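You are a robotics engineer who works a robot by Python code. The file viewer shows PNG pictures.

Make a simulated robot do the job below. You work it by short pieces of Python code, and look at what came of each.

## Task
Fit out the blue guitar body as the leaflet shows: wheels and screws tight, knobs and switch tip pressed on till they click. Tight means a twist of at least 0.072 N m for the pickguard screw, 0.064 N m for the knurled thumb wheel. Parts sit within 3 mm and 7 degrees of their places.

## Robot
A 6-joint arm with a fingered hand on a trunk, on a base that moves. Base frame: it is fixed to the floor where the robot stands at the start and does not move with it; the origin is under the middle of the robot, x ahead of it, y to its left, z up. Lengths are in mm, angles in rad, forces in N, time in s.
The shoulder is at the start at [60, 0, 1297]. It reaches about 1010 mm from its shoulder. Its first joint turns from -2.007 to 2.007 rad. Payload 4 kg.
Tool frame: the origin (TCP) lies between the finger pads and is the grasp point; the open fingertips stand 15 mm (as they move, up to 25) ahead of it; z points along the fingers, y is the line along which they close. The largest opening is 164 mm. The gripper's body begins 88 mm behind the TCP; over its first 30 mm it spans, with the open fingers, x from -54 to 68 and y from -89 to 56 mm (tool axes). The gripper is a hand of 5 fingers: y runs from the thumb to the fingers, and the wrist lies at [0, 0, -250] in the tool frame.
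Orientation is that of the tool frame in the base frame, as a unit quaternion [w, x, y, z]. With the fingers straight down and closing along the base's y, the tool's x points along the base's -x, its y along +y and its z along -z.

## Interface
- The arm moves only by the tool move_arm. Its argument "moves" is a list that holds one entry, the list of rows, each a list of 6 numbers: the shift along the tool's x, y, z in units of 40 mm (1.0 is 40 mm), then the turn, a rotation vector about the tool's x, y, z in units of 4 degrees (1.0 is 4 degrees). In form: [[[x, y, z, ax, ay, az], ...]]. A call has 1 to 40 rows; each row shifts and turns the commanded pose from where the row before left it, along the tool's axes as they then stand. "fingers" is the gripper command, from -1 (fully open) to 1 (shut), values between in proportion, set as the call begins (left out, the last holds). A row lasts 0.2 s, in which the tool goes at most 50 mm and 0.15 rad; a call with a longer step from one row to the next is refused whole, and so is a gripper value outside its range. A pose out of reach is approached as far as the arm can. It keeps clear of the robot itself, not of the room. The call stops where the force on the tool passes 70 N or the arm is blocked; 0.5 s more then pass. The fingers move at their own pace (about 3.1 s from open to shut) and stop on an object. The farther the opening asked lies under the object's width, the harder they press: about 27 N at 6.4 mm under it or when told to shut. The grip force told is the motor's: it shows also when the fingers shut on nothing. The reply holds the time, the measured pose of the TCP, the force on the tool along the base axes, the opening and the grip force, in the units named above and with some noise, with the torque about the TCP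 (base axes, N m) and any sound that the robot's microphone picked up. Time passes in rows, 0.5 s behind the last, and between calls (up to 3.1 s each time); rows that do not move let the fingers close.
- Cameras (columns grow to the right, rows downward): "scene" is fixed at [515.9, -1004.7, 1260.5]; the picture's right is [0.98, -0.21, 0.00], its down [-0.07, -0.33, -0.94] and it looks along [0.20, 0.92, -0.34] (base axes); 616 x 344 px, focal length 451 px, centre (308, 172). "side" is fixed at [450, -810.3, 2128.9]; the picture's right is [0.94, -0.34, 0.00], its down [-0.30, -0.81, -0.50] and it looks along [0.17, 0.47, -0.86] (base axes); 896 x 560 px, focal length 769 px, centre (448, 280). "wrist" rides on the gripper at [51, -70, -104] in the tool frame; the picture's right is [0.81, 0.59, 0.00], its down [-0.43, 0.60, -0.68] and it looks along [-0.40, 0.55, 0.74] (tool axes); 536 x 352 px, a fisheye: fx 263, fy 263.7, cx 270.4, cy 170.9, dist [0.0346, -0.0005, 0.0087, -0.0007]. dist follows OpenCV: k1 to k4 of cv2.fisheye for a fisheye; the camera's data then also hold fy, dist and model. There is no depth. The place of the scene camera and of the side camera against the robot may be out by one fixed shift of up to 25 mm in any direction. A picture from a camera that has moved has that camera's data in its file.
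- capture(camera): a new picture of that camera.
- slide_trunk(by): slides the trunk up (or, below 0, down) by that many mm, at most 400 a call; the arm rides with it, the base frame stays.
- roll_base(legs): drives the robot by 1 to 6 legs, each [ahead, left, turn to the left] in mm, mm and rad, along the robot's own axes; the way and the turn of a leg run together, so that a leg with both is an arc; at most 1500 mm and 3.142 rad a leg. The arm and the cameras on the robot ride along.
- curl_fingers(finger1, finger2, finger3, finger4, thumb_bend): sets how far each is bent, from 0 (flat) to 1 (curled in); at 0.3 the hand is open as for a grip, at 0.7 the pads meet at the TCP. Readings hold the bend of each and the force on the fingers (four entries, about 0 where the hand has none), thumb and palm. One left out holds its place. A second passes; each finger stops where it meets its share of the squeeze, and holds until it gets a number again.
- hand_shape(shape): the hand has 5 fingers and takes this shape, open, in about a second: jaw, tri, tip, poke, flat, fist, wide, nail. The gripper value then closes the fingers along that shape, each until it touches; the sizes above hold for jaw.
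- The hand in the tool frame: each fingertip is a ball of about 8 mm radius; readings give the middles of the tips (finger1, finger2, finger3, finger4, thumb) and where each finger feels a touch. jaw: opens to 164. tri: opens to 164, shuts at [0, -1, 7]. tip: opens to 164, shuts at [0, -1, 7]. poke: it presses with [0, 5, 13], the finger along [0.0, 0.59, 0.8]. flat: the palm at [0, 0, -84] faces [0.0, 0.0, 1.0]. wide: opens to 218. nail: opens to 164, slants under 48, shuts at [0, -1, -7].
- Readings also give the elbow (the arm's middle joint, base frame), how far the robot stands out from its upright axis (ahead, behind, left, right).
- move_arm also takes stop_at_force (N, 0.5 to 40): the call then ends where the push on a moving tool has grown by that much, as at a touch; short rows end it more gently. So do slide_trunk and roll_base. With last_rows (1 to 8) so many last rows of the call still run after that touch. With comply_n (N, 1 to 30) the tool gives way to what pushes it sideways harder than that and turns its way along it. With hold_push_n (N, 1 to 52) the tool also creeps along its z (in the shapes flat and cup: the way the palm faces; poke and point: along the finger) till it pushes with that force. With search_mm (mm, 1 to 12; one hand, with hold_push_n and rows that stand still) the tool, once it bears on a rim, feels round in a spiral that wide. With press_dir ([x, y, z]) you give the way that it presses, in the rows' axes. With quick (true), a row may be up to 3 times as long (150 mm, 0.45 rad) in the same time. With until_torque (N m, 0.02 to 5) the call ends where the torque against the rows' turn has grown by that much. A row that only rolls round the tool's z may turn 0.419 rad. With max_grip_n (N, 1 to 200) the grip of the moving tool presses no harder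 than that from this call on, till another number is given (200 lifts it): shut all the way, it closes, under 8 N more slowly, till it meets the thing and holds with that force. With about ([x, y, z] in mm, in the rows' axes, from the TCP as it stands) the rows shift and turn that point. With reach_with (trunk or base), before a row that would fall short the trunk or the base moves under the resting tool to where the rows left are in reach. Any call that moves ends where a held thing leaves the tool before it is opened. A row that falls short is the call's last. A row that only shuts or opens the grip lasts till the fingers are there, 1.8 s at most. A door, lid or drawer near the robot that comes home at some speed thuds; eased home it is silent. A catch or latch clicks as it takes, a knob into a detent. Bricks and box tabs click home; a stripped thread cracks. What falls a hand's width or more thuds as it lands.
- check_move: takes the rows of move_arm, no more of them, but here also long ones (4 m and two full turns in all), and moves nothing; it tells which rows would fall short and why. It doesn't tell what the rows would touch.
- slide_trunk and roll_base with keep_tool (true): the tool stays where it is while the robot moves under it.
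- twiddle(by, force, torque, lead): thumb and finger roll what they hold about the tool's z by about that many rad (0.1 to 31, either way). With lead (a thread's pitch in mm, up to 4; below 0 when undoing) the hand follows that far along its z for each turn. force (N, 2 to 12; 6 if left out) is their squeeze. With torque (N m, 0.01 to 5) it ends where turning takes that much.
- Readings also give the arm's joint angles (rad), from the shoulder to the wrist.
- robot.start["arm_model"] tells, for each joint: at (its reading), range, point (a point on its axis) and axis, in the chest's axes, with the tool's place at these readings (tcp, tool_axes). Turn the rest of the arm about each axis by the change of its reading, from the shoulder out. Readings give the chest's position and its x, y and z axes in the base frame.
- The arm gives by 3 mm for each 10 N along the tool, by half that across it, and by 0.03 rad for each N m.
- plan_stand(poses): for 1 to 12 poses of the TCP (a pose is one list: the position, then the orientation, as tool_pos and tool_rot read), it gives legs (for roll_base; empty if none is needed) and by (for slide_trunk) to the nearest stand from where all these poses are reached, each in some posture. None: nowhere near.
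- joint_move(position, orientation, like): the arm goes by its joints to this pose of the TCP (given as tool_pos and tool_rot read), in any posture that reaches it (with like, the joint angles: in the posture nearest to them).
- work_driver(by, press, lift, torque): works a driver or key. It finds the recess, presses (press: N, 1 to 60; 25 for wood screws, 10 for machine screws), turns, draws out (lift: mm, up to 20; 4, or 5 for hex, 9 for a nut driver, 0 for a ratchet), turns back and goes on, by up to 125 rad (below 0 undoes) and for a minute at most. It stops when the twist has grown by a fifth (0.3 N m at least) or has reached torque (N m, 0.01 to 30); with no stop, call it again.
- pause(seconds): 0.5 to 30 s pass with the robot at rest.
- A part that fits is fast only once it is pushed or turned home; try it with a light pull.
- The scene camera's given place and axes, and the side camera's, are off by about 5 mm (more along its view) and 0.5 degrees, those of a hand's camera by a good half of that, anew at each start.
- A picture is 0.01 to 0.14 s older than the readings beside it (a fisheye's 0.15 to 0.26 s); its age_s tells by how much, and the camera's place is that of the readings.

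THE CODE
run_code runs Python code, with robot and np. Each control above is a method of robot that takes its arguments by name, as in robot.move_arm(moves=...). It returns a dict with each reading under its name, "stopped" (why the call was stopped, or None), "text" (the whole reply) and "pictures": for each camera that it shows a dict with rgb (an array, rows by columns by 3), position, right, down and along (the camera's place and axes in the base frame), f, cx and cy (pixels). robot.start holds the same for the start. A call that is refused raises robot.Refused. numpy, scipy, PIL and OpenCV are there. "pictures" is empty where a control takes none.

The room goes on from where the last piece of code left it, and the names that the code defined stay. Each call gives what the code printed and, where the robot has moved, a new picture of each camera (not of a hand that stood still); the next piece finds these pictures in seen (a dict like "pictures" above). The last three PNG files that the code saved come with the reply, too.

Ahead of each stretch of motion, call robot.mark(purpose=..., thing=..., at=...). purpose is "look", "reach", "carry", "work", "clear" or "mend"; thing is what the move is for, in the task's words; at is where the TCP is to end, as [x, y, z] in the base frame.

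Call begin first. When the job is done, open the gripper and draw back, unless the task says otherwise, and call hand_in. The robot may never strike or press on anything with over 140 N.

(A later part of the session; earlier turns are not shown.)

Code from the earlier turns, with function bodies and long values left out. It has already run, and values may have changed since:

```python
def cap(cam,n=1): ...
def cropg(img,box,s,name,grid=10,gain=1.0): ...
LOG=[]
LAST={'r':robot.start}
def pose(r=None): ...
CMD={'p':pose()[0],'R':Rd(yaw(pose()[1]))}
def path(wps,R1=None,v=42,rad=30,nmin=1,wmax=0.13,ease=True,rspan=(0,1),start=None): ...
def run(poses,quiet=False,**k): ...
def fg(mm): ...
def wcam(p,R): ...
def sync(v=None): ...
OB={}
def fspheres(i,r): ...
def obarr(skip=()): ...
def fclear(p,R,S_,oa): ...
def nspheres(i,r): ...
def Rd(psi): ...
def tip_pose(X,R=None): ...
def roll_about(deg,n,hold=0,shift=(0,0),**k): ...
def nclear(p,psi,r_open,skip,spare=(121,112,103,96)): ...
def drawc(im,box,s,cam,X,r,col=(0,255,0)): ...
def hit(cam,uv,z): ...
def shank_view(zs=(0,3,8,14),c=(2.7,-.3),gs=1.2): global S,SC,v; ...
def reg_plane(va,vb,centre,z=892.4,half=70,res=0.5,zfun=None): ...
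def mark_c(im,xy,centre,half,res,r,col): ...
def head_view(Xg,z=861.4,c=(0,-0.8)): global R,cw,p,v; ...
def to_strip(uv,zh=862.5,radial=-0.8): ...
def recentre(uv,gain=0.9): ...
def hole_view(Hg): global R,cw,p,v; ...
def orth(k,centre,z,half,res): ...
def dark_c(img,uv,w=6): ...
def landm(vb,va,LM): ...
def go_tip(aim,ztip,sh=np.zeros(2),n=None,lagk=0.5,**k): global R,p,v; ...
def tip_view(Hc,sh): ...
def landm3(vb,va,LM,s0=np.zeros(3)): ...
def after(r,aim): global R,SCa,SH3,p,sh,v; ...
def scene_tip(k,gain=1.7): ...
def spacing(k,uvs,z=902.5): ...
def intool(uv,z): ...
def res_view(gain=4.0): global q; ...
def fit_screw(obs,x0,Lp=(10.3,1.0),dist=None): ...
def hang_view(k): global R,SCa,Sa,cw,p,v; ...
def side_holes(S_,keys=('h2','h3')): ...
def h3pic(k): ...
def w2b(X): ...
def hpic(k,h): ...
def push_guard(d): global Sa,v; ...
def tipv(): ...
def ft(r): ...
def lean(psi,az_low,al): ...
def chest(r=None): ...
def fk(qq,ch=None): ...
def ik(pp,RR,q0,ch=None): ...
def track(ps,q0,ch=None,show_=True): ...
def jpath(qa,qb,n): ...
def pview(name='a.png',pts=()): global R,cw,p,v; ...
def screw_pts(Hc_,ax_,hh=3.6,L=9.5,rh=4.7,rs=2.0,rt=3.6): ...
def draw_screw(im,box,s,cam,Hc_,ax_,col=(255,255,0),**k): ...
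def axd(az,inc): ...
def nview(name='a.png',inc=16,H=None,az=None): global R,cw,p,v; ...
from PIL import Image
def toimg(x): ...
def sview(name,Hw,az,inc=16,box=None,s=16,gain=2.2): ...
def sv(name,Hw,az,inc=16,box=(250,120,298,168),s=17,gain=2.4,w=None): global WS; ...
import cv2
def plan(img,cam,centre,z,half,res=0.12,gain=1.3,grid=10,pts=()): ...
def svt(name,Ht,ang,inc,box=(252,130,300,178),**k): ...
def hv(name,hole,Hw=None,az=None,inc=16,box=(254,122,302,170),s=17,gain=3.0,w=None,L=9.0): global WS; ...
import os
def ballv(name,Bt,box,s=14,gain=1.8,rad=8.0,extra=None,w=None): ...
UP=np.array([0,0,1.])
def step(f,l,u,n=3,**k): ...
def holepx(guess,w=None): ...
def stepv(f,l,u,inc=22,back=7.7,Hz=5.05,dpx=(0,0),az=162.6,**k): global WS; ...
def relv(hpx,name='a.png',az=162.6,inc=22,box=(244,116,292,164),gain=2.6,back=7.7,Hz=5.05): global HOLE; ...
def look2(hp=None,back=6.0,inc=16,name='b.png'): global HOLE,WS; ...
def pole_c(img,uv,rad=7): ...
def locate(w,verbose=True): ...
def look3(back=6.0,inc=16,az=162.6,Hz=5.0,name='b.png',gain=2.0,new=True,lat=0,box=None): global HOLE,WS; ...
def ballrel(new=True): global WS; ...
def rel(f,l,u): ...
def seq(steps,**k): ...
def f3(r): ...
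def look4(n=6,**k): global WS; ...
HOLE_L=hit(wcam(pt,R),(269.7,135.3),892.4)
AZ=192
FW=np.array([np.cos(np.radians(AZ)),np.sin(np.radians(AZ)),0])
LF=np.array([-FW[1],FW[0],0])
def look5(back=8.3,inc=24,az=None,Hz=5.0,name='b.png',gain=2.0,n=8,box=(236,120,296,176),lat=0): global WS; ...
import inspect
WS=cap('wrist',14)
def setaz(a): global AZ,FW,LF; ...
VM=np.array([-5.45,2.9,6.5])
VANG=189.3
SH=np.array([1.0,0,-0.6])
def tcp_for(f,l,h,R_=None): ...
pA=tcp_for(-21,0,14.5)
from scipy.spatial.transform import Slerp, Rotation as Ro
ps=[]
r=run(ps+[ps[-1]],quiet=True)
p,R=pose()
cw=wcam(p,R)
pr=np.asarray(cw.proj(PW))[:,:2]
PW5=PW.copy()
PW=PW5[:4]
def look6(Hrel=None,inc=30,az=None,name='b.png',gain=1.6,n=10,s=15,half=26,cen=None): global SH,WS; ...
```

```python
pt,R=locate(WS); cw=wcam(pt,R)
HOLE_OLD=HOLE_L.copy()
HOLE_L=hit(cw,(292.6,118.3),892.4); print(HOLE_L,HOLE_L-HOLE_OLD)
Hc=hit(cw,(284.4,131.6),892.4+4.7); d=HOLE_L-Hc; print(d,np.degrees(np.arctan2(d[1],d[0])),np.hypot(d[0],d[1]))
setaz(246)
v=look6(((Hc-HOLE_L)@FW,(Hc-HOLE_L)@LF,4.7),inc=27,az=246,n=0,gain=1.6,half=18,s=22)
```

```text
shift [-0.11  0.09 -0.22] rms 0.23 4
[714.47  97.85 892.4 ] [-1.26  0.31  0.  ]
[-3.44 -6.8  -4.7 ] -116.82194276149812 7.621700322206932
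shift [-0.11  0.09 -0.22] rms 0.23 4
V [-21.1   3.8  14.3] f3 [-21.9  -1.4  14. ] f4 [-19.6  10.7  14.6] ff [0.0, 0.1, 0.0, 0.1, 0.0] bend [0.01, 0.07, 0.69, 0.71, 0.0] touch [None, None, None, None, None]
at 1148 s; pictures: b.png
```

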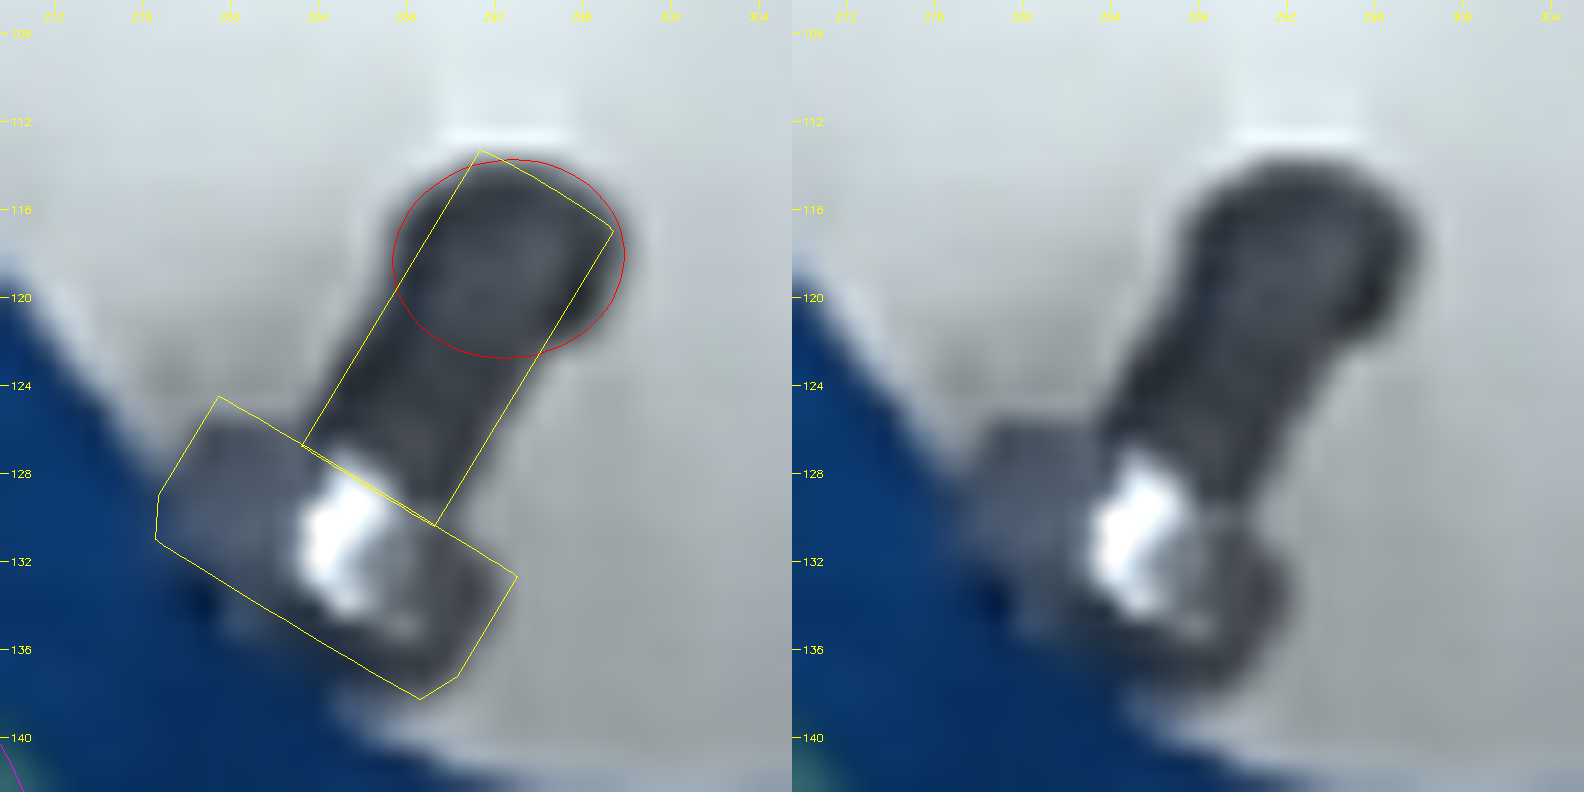

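```python
setaz(245); RP=Rd(AZ-VANG)
pA=tcp_for(-19.3,-0.4,10.8)
robot.mark(purpose="mend", thing="pickguard screw 4, fingers behind its head", at=[float(x) for x in np.round(pA)])
p0,Ra=CMD['p'].copy(),CMD['R'].copy(); sl=Slerp([0,1],Ro.from_matrix([Ra,RP]))
pM=tcp_for(-21.3,-0.4,12.0)
ps=[(p0+(pM-p0)*s,sl(s).as_matrix()) for s in (0.3,0.7,1.0)]+[(pM+(pA-pM)*s,RP) for s in (0.5,1,1)]
r=run(ps,quiet=True); print(r['t'],r['tool_pos'],r['stopped'],r['finger forces'],r['fingertips'])
PW=PW5[:3]
v=look6((-7.6,-0.4,4.7),inc=27,az=246,gain=1.8,half=22,s=18)
cropg(WS['f32'],(240,60,460,180),5,'a.png',grid=10,gain=1.3)
```

```text
1149.8 [720.5, 109.5, 909.4] None [0.0, 0.0, 0.1, 0.0, 0.0, 0.0] [[111.0, -36.9, -10.7], [67.7, 94.2, -10.5], [-4.6, 8.1, 6.8], [-6.3, -4.1, 6.2], [-0.2, -118.2, -13.2]]
shift [ 1.38  0.49 -0.1 ] rms 0.07 3
V [-19.9  -0.4  10.4] f3 [-19.9  -5.7  10.1] f4 [-19.7   6.6  10.7] ff [0.0, 0.0, 0.1, 0.0, 0.0] bend [0.01, 0.07, 0.69, 0.71, 0.0] touch [None, None, None, None, None]
at 1150 s; pictures: scene, wrist, side, b.png, a.png
```

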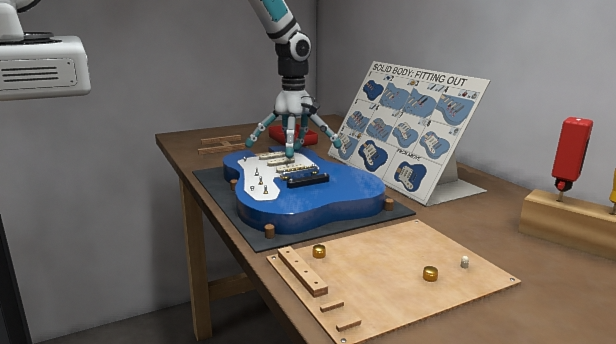

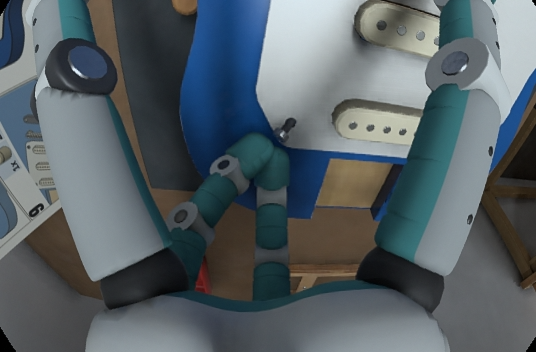

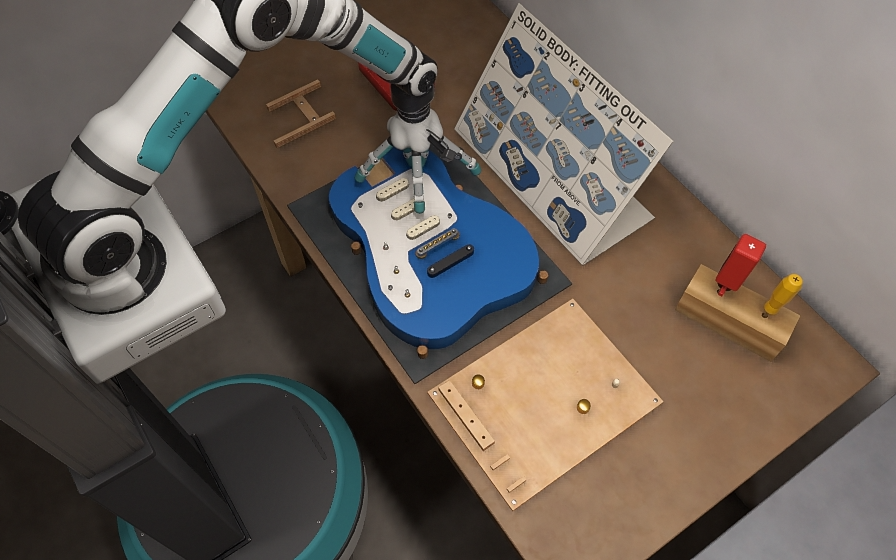

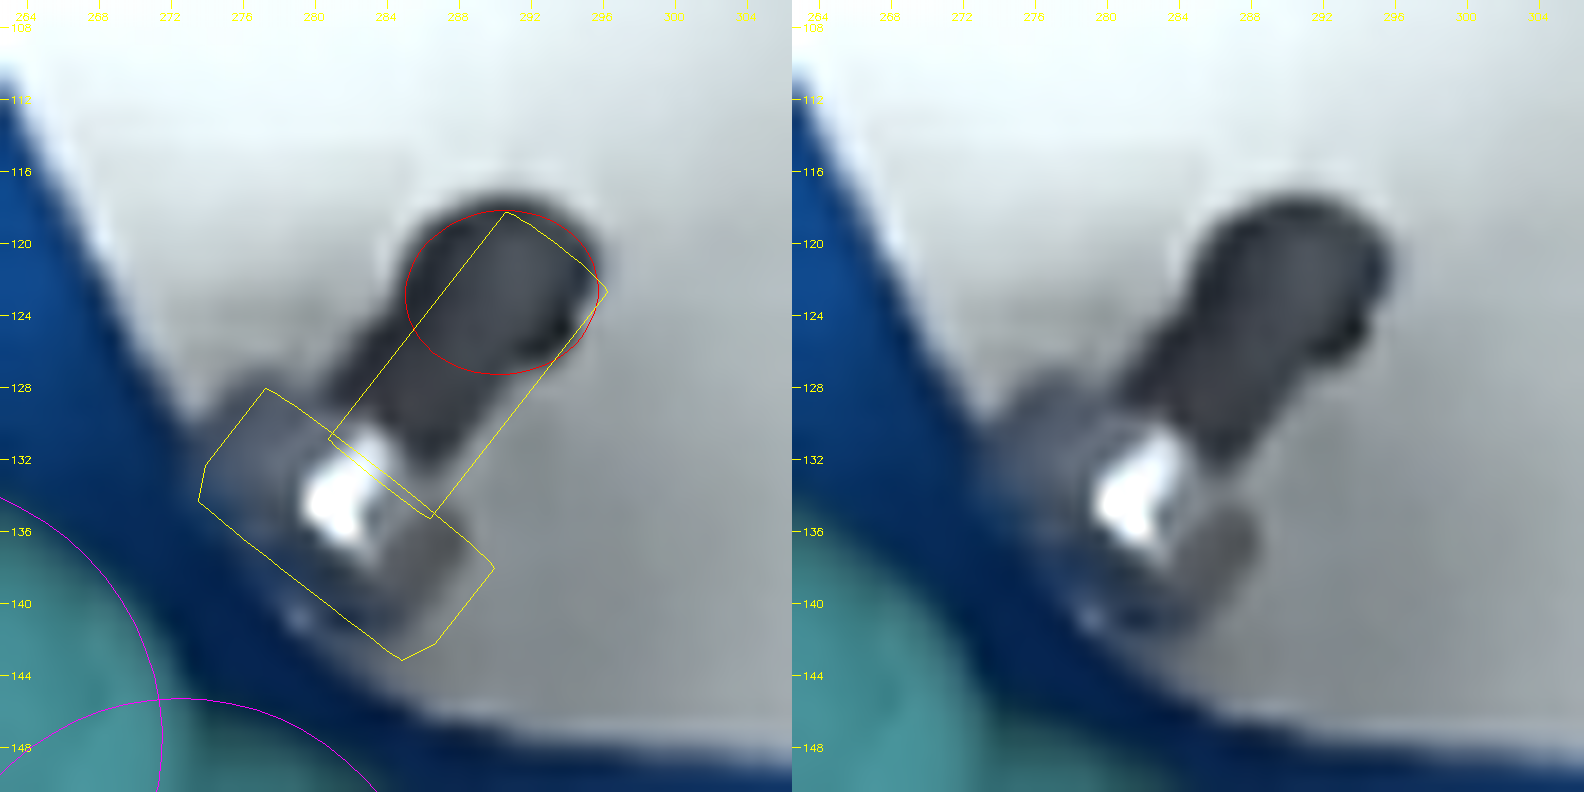

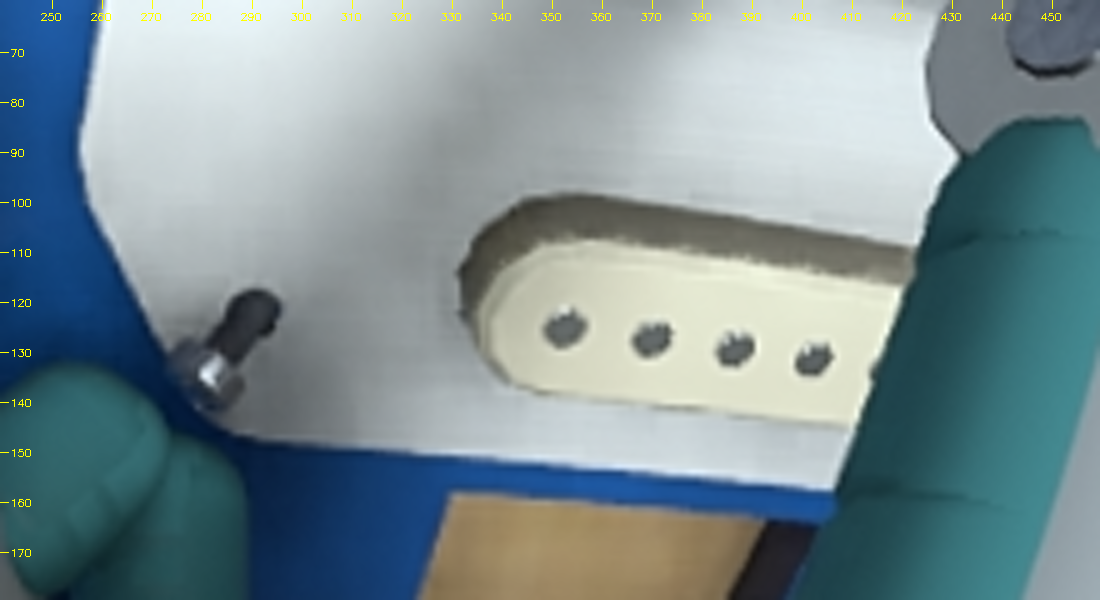

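```python
robot.mark(purpose="mend", thing="pickguard screw 4, stood up in its hole", at=[715,98,915])
r=seq([(1.0,0.08,-0.32)]*4)
v=look6((-7.1,0.2,4.7),inc=28,az=245,gain=1.8,half=22,s=18,n=6)
```

```text
1150.9 [722.0, 107.1, 908.0] F [-0.2, 1.9, -0.2] ff [0.0, 0.0, 0.0, 0.0, 0.0, 0.1] tip [-6.3, -4.1, 6.2] touch None None
shift [-0.82 -1.56 -0.15] rms 0.07 3
V [-15.6   0.8   8.9] f3 [-17.5  -4.2   7.4] f4 [-15.4   7.9   9.3] ff [0.0, 0.0, 0.0, 0.0, 0.0] bend [0.01, 0.07, 0.68, 0.71, 0.0] touch [None, None, None, None, None]
at 1151 s; pictures: scene, wrist, side, b.png
```

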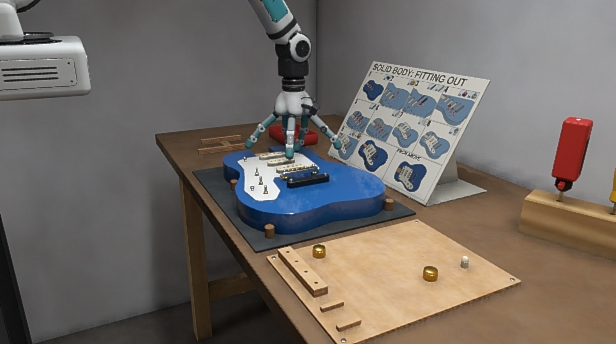

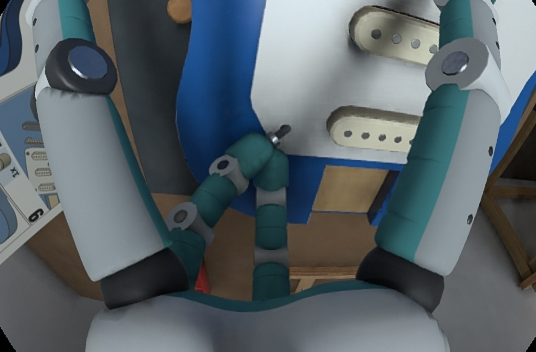

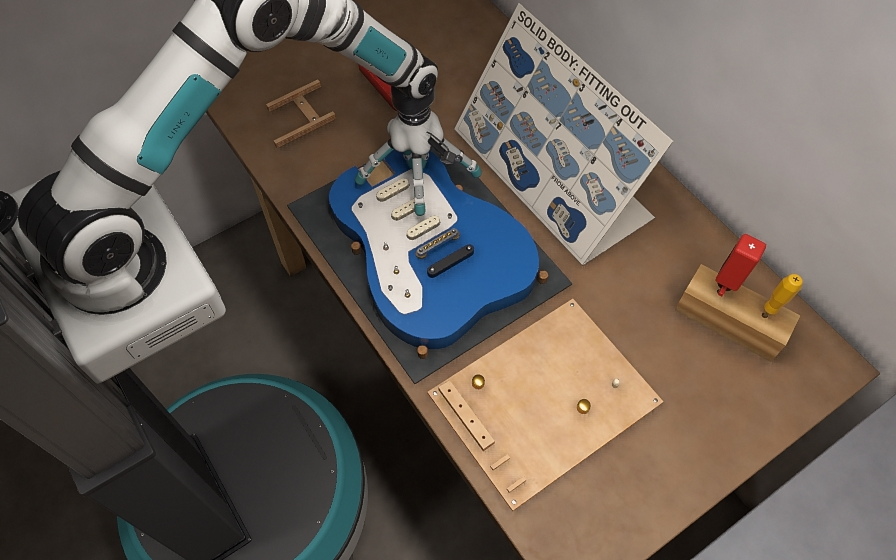

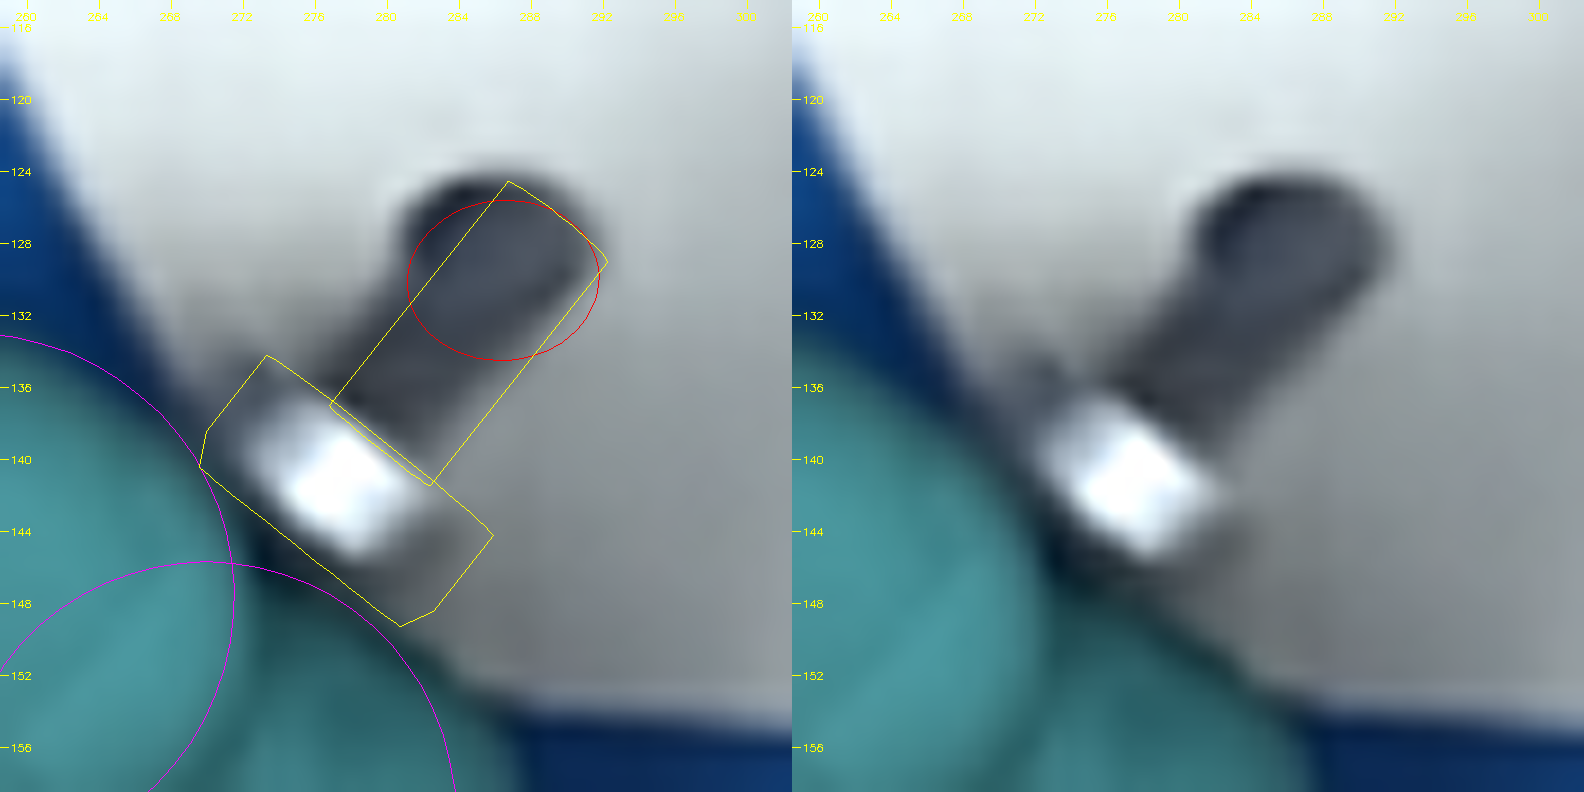

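```python
r=seq([(0.45,-0.1,0.0)]*4)
v=look6((-7.0,0.6,4.7),inc=28,az=241,gain=1.8,half=22,s=18,n=6)
```

```text
1152.5 [718.2, 103.0, 909.7] F [0.6, -0.5, 0.5] ff [0.0, 0.1, 0.0, 0.0, 0.0, 0.0] tip [-6.3, -4.1, 6.2] touch None None
shift [ 1.53 -0.12 -0.29] rms 0.14 3
V [-12.6   0.6  10.5] f3 [-13.2  -4.8  10.2] f4 [-12.3   7.7  10.8] ff [0.0, 0.1, 0.0, 0.0, 0.0] bend [0.0, 0.07, 0.69, 0.71, 0.0] touch [None, None, None, None, None]
at 1153 s; pictures: scene, wrist, side, b.png
```

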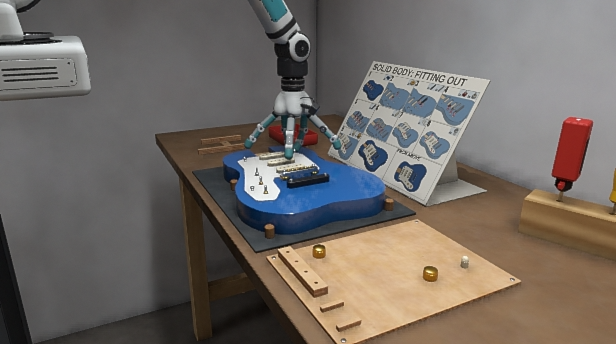

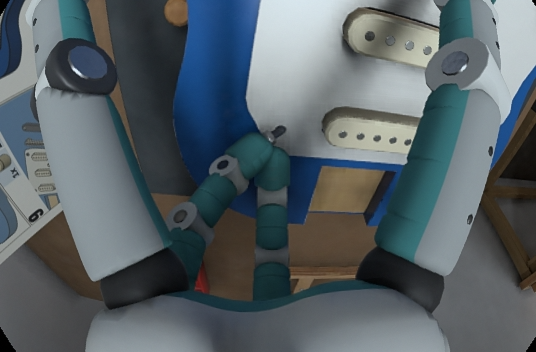

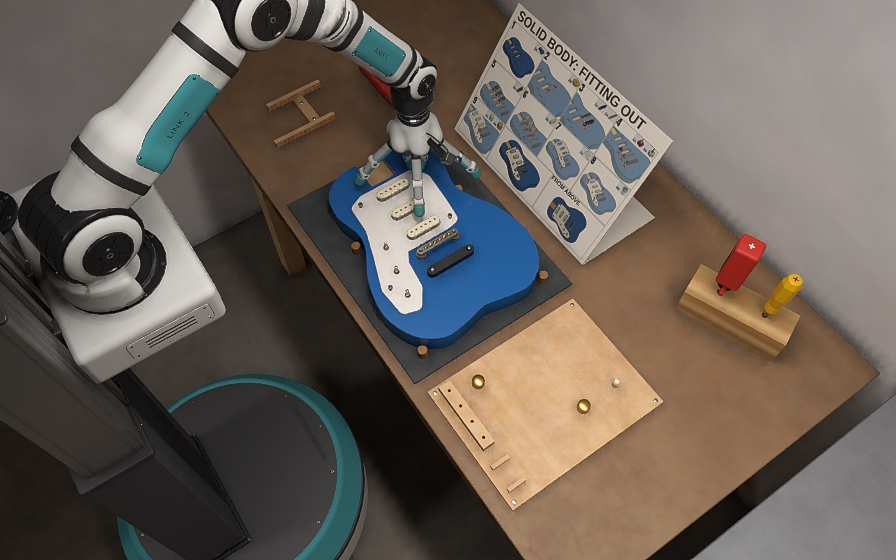

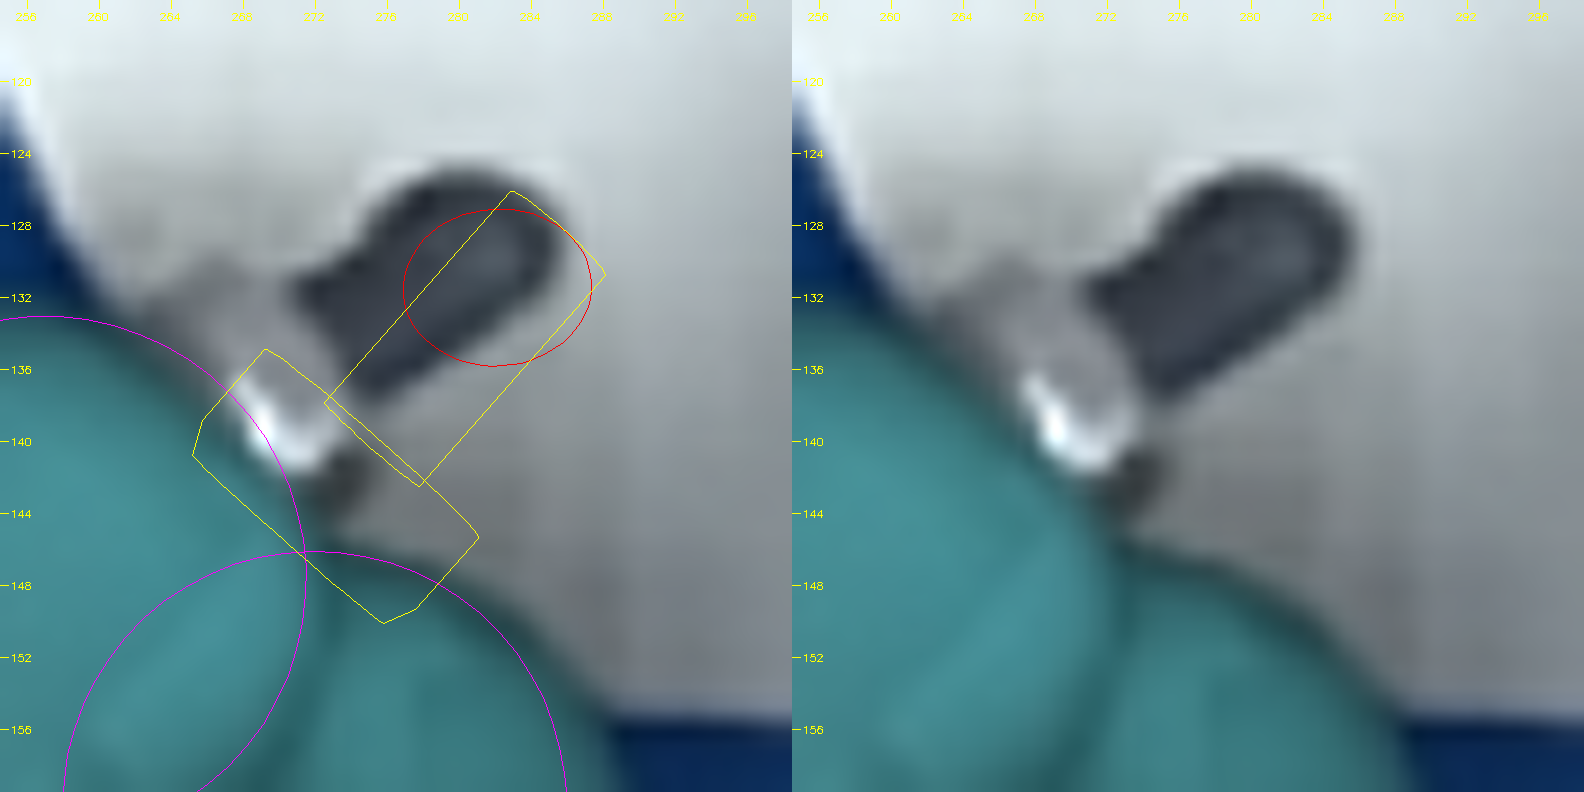

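```python
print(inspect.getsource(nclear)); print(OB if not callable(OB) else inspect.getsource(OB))
pt,R=locate(WS); cw=wcam(pt,R)
hh_=hit(cw,(280.6,129.7),892.4); Hc=hit(cw,(268.3,137.6),892.4+4.7); d=hh_-Hc
print('hole',hh_,'head',Hc,np.degrees(np.arctan2(d[1],d[0]))%360,np.hypot(d[0],d[1]))
for psi in range(-30,60,5):
    print(psi,nclear(np.array([Hc[0],Hc[1],892.5]),psi,18))
print(CMD['p'],pose()[0])
```

```text
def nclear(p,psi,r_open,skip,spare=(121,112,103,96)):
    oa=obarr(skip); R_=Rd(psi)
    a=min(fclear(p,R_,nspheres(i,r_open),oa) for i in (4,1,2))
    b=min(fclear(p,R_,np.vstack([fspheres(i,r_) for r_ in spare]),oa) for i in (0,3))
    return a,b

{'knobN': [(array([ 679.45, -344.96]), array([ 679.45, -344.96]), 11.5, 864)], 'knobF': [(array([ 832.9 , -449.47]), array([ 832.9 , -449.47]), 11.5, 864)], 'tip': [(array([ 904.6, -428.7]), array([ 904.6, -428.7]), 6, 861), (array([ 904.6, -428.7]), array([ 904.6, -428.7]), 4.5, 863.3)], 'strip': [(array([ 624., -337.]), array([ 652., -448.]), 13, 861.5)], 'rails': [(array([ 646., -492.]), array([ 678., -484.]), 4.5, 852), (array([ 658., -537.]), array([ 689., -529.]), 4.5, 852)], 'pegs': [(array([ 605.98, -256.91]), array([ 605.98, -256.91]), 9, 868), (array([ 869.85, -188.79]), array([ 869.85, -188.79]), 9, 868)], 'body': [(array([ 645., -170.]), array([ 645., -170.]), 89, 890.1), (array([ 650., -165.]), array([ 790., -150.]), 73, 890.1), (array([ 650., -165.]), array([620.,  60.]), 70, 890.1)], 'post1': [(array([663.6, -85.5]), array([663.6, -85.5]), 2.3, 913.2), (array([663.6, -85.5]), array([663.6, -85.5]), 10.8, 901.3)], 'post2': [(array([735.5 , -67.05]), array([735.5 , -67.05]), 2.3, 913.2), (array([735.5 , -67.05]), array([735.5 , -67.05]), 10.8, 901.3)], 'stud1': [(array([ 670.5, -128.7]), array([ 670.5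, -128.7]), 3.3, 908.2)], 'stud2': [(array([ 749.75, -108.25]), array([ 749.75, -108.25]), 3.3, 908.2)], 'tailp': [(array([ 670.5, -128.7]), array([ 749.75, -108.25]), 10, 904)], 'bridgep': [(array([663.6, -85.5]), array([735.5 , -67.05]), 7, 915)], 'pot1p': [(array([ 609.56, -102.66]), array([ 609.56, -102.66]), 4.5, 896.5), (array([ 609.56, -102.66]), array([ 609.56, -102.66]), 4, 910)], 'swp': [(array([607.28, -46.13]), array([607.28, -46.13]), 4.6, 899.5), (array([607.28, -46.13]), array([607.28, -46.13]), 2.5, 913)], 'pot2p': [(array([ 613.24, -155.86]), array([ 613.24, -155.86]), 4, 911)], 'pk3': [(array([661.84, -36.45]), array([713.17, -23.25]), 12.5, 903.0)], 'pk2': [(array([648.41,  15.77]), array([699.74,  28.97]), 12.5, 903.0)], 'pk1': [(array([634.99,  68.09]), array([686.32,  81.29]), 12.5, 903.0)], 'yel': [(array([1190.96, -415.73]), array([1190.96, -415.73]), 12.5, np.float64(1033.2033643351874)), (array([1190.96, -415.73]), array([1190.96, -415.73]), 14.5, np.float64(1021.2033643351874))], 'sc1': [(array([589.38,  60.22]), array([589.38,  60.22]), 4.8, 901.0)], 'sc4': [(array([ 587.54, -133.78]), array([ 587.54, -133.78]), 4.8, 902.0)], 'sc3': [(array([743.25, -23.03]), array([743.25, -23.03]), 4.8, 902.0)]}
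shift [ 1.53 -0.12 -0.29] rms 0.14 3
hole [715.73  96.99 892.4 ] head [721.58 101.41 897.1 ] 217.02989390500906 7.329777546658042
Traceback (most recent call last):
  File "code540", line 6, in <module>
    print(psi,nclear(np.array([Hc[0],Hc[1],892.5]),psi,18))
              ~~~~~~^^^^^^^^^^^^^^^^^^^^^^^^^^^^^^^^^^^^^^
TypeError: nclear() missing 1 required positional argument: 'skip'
at 1153 s; pictures: none, as the robot has not moved
```

```python
for psi in list(range(-20,60,5))+list(range(-170,-120,5)):
    print(psi,np.round(nclear(np.array([Hc[0],Hc[1],892.5]),psi,18,['body']),1),np.round(nclear(np.array([Hc[0],Hc[1],892.5]),psi,18,['body'],spare=(119,112,107)),1))
print(CMD['p'],pose()[0])
```

```text
Traceback (most recent call last):
  File "code541", line 2, in <module>
    print(psi,np.round(nclear(np.array([Hc[0],Hc[1],892.5]),psi,18,['body']),1),np.round(nclear(np.array([Hc[0],Hc[1],892.5]),psi,18,['body'],spare=(119,112,107)),1))
              ~~~~~~~~^^^^^^^^^^^^^^^^^^^^^^^^^^^^^^^^^^^^^^^^^^^^^^^^^^^^^^^^^
numpy._core._exceptions._UFuncNoLoopError: ufunc 'multiply' did not contain a loop with signature matching types (dtype('<U32'), dtype('float64')) -> None
at 1153 s; pictures: none, as the robot has not moved
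```

```python
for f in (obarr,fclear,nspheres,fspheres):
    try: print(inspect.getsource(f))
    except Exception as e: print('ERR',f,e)
print(type(Rd),type(nclear))
x=nclear(np.array([Hc[0],Hc[1],892.5]),20,18,['body']); print(x)
```

```text
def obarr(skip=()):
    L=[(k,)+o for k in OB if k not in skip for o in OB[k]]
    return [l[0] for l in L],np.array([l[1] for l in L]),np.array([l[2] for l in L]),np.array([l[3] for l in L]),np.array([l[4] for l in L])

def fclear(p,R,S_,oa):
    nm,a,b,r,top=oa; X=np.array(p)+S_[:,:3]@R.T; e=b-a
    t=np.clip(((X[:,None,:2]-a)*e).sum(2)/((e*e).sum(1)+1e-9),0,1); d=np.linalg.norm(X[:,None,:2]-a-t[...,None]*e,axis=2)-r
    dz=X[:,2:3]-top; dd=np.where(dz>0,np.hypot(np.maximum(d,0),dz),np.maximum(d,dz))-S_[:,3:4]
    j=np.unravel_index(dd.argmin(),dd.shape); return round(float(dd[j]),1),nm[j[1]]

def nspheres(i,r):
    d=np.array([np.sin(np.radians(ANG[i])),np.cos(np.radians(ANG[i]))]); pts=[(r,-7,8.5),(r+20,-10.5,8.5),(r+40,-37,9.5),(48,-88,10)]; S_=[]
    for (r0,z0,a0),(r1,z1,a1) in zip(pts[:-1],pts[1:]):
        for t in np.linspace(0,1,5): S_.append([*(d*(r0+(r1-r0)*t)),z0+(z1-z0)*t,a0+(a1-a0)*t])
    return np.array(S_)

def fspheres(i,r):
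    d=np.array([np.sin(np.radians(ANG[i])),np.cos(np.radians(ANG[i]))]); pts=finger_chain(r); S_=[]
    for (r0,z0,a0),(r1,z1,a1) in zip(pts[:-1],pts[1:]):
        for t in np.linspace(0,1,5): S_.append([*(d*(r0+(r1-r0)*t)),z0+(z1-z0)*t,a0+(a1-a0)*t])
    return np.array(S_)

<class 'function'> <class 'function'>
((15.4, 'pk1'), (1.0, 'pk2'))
at 1153 s; pictures: none, as the robot has not moved
```

```python
for psi in list(range(-20,60,5))+list(range(-170,-120,5)):
    print(psi,nclear(np.array([Hc[0],Hc[1],892.5]),psi,18,['body']),nclear(np.array([Hc[0],Hc[1],892.5]),psi,18,['body'],spare=(119,112,107))[1])
print(CMD['p'],pose()[0])
```

```text
-20 ((5.3, 'pk1'), (15.0, 'pk1')) (18.3, 'pk1')
-15 ((7.9, 'pk1'), (7.4, 'pk1')) (10.7, 'pk1')
-10 ((10.3, 'pk1'), (-0.6, 'pk1')) (2.9, 'pk1')
-5 ((12.4, 'pk1'), (-8.7, 'pk1')) (-4.3, 'pk1')
0 ((14.3, 'pk1'), (-16.1, 'pk1')) (-9.3, 'pk1')
5 ((15.9, 'pk1'), (-17.1, 'pk1')) (-9.3, 'pk1')
10 ((17.5, 'pk1'), (-10.4, 'pk1')) (-5.7, 'pk1')
15 ((17.0, 'pk1'), (-2.5, 'pk1')) (1.3, 'pk1')
20 ((15.4, 'pk1'), (1.0, 'pk2')) (1.0, 'pk2')
25 ((13.7, 'pk1'), (-8.4, 'pk2')) (-8.4, 'pk2')
30 ((11.7, 'pk1'), (-12.9, 'pk2')) (-15.0, 'pk2')
35 ((9.5, 'pk1'), (-18.3, 'pk2')) (-15.5, 'pk2')
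40 ((7.1, 'pk1'), (-19.6, 'pk2')) (-12.4, 'pk2')
45 ((4.4, 'pk1'), (-15.0, 'pk2')) (-8.8, 'pk2')
50 ((1.5, 'pk1'), (-10.4, 'pk2')) (-3.1, 'pk2')
55 ((-1.4, 'pk1'), (-5.7, 'pk2')) (-3.2, 'pk3')
-170 ((1.9, 'pk1'), (24.0, 'pk1')) (27.6, 'pk1')
-165 ((4.8, 'pk1'), (16.5, 'pk1')) (19.8, 'pk1')
-160 ((7.4, 'pk1'), (9.0, 'pk1')) (12.3, 'pk1')
-155 ((9.8, 'pk1'), (1.0, 'pk1')) (4.4, 'pk1')
-150 ((12.0, 'pk1'), (-7.1, 'pk1')) (-3.0, 'pk1')
-145 ((14.0, 'pk1'), (-15.0, 'pk1')) (-8.9, 'pk1')
-140 ((15.6, 'pk1'), (-18.2, 'pk1')) (-9.7, 'pk1')
-135 ((17.1, 'pk1'), (-12.0, 'pk1')) (-6.9, 'pk1')
-130 ((17.3, 'pk1'), (-4.0, 'pk1')) (-0.2, 'pk1')
-125 ((15.7, 'pk1'), (2.9, 'pk2')) (2.9, 'pk2')
[719.17 104.06 908.64] [718.2 103.  909.7]
at 1153 s; pictures: none, as the robot has not moved
```

```python
HOLE_L=hh_.copy()
robot.mark(purpose="mend", thing="pickguard screw 4, turned for the pinch", at=[727,105,918])
sync()
r=seq([(-0.3,0.8,0)]*4+[(0,0,0)])
v=look6((-7.3*np.cos(np.radians(45)),7.3*np.sin(np.radians(45)),4.7),inc=28,az=200,gain=1.8,half=22,s=18,n=6,cen=(272,134))
```

```text
1153.8 [722.1, 102.7, 909.2] F [0.0, 0.0, 0.8] ff [0.1, 0.1, 0.3, 0.4, 0.0, 0.0] tip [-6.3, -1.7, 5.4] touch [None, None, None, [-1.3, -0.2, 9.1], None] None
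shift [ 0.82 -0.48 -0.17] rms 0.1 3
V [-13.6   2.3  10.1] f3 [-12.8  -0.3  10.2] f4 [-13.7   7.   11.2] ff [0.1, 0.1, 0.3, 0.4, 0.0] bend [0.01, 0.07, 0.7, 0.71, 0.0] touch [None, None, None, array([-9. ,  4.7,  7.5]), None]
at 1154 s; pictures: scene, wrist, side, b.png
```

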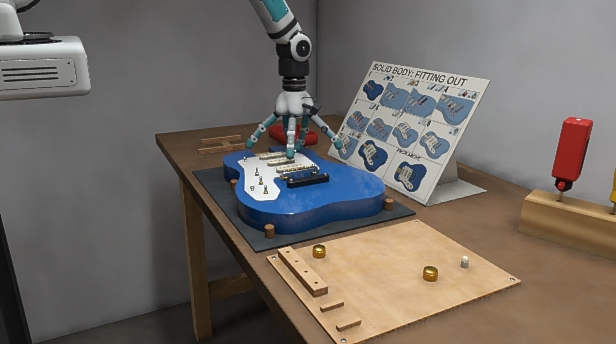

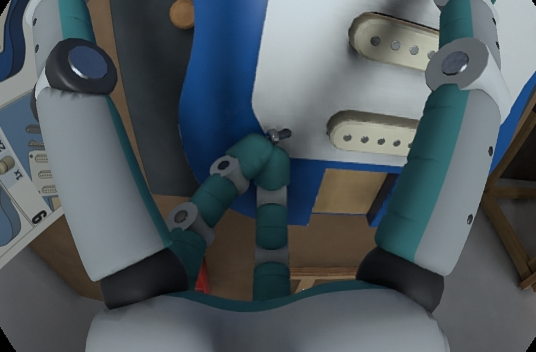

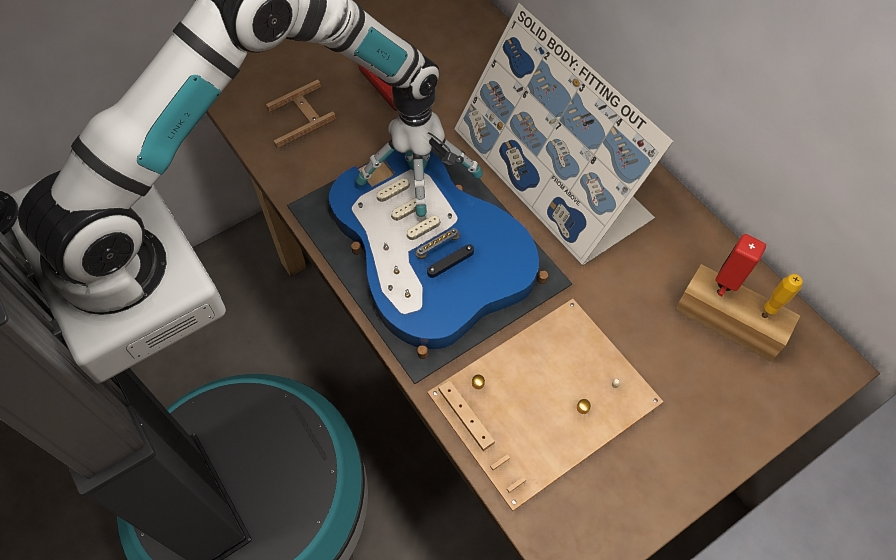

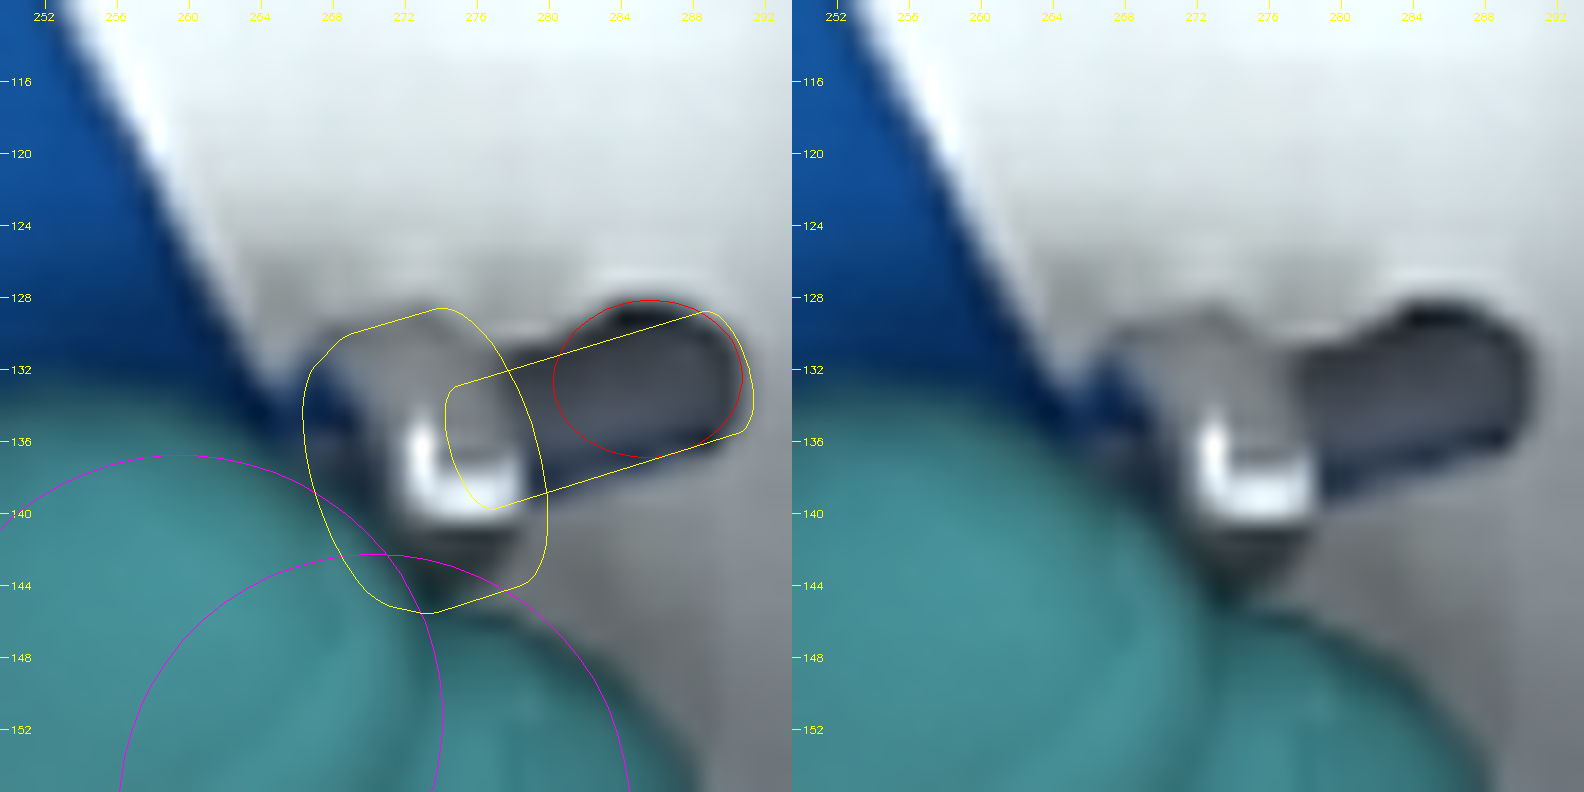

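```python
RP=Rd(17.5)
robot.mark(purpose="mend", thing="pickguard screw 4, nail pinch on its head", at=[722,98.5,904])
p0=CMD['p'].copy()
ps=path([p0-3*FW+[0,0,5],np.array([724,101,926.]),np.array([722,98.5,934.])],RP,v=9,rad=4,rspan=(0.3,1))
r=run(ps,quiet=True); print(r['t'],r['tool_pos'],r['stopped'],len(ps))
r=run([(CMD['p'],RP)]*11,quiet=True,fingers=fg(20)); print(r['t'],r['shape'],r['finger_gap'],r['fingertips'])
```

```text
1156.9 [721.8, 99.5, 932.3] None 10
1161.6 nail 19.3 [[109.5, -35.0, -6.7], [10.2, 14.5, -7.6], [-10.5, 14.2, -6.5], [-113.2, -37.2, -11.3], [0.0, -17.8, -6.6]]
at 1162 s; pictures: scene, wrist, side
```

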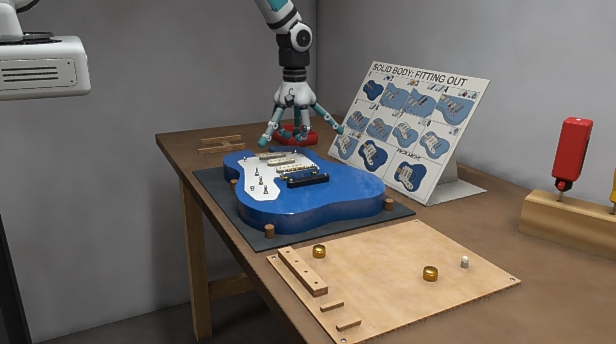

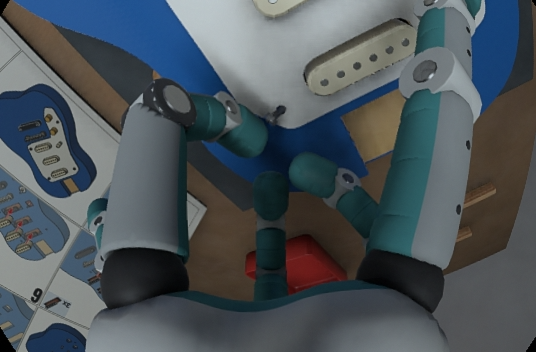

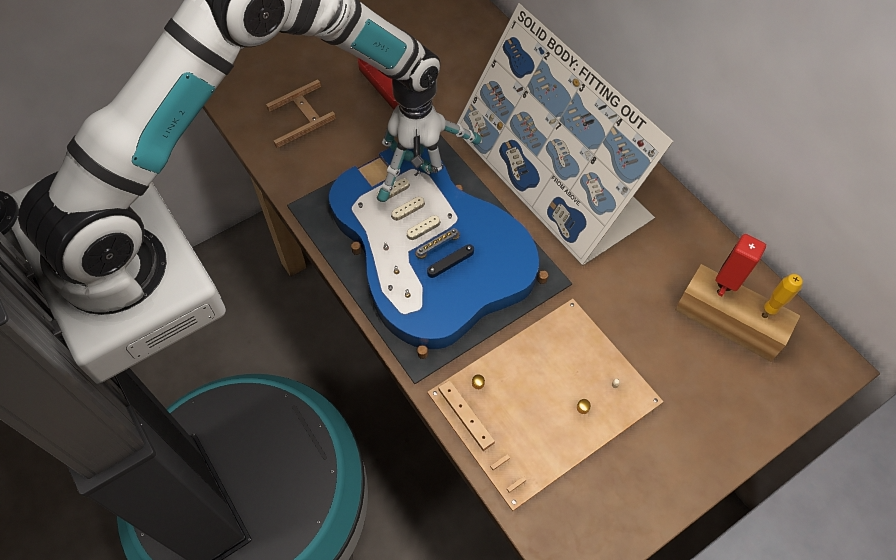

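```python
PW=PW5.copy()
WS=cap('wrist',10); pt,R=locate(WS); cw=wcam(pt,R)
setaz(198)
print(np.asarray(cw.proj(HOLE_L[None])))
def Ry(d): return Ro.from_rotvec([0,np.radians(d),0]).as_matrix()
RP=Rd(17.5)@Ry(6)
Hc=HOLE_L-7.3*FW+4.7*UP
pG=Hc-RP@np.array([-0.8,0.7,-3.9]); print('grip TCP',pG)
ps=path([pG+[0,0,8]],RP,v=9,rspan=(0,0.7))
r=run(ps+[ps[-1]],quiet=True); print(r['t'],r['tool_pos'],r['stopped'],r['finger forces'],r['fingertips'])
def look7(Hw=None,az=None,inc=28,name='b.png',gain=1.8,n=10,s=15,half=26,cen=None,hole=True):
    global WS,SH
    az=az or AZ
    if n: WS=cap('wrist',n)
    pt,R=locate(WS); cw=wcam(pt,R); SH=pt-pose()[0]
    r=LAST['r'] if 'fingertips' in LAST['r'] else [l for l in LOG if 'fingertips' in l][-1]
    print('tcp',np.round(pt,2),'gap',r['finger_gap'],'ff',r['finger forces'][:5],'touch',r.get('touch'))
    if Hw is not None: print('head in tool',np.round(R.T@(Hw-pt),2))
    c=np.array([276,146]) if cen is None else cen
    box=(int(c[0])-half,int(c[1])-half,int(c[0])+half,int(c[1])+half)
    cropg(WS['f32'],box,s,'tmp.png',grid=4,gain=gain)
    im=np.array(Image.open('tmp.png').convert('RGB')); os.remove('tmp.png'); im0=im.copy()
    a=np.radians(np.arange(0,360,6))
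    pl=lambda c,col:cv2.polylines(im,[np.round((np.asarray(cw.proj(c))[:,:2]+0.5-np.array(box[:2]))*s).astype(np.int32)],True,col,1)
    if hole: pl(np.stack([HOLE_L[0]+3*np.cos(a),HOLE_L[1]+3*np.sin(a),np.full_like(a,892.4)],-1),(255,0,0))
    if Hw is not None: draw_screw(im,box,s,cw,Hw,axd(az,inc),L=8.9,hh=4.0,rh=4.5,rt=4.0)
    Image.fromarray(np.hstack([im,im0])).save(name)
    return pt,R
pt,R=look7(Hc,198,28)
```

```text
shift [ 1.86 -0.   -0.45] rms 0.11 5
[[281.53 109.12]]
grip TCP [721.73  98.22 893.3 ]
1163.1 [722.3, 99.4, 900.1] None [0.1, 0.0, 0.0, 0.0, 0.1, 0.0] [[109.5, -35.0, -6.7], [10.2, 14.5, -7.6], [-10.5, 14.2, -6.5], [-113.2, -37.2, -11.3], [0.0, -17.8, -6.6]]
shift [ 0.38  0.29 -1.61] rms 1.71 5
tcp [722.68  99.69 898.49] gap 19.3 ff [0.1, 0.0, 0.0, 0.0, 0.1] touch None
head in tool [ 0.   -0.42  1.4 ]
at 1163 s; pictures: scene, wrist, side, b.png
```

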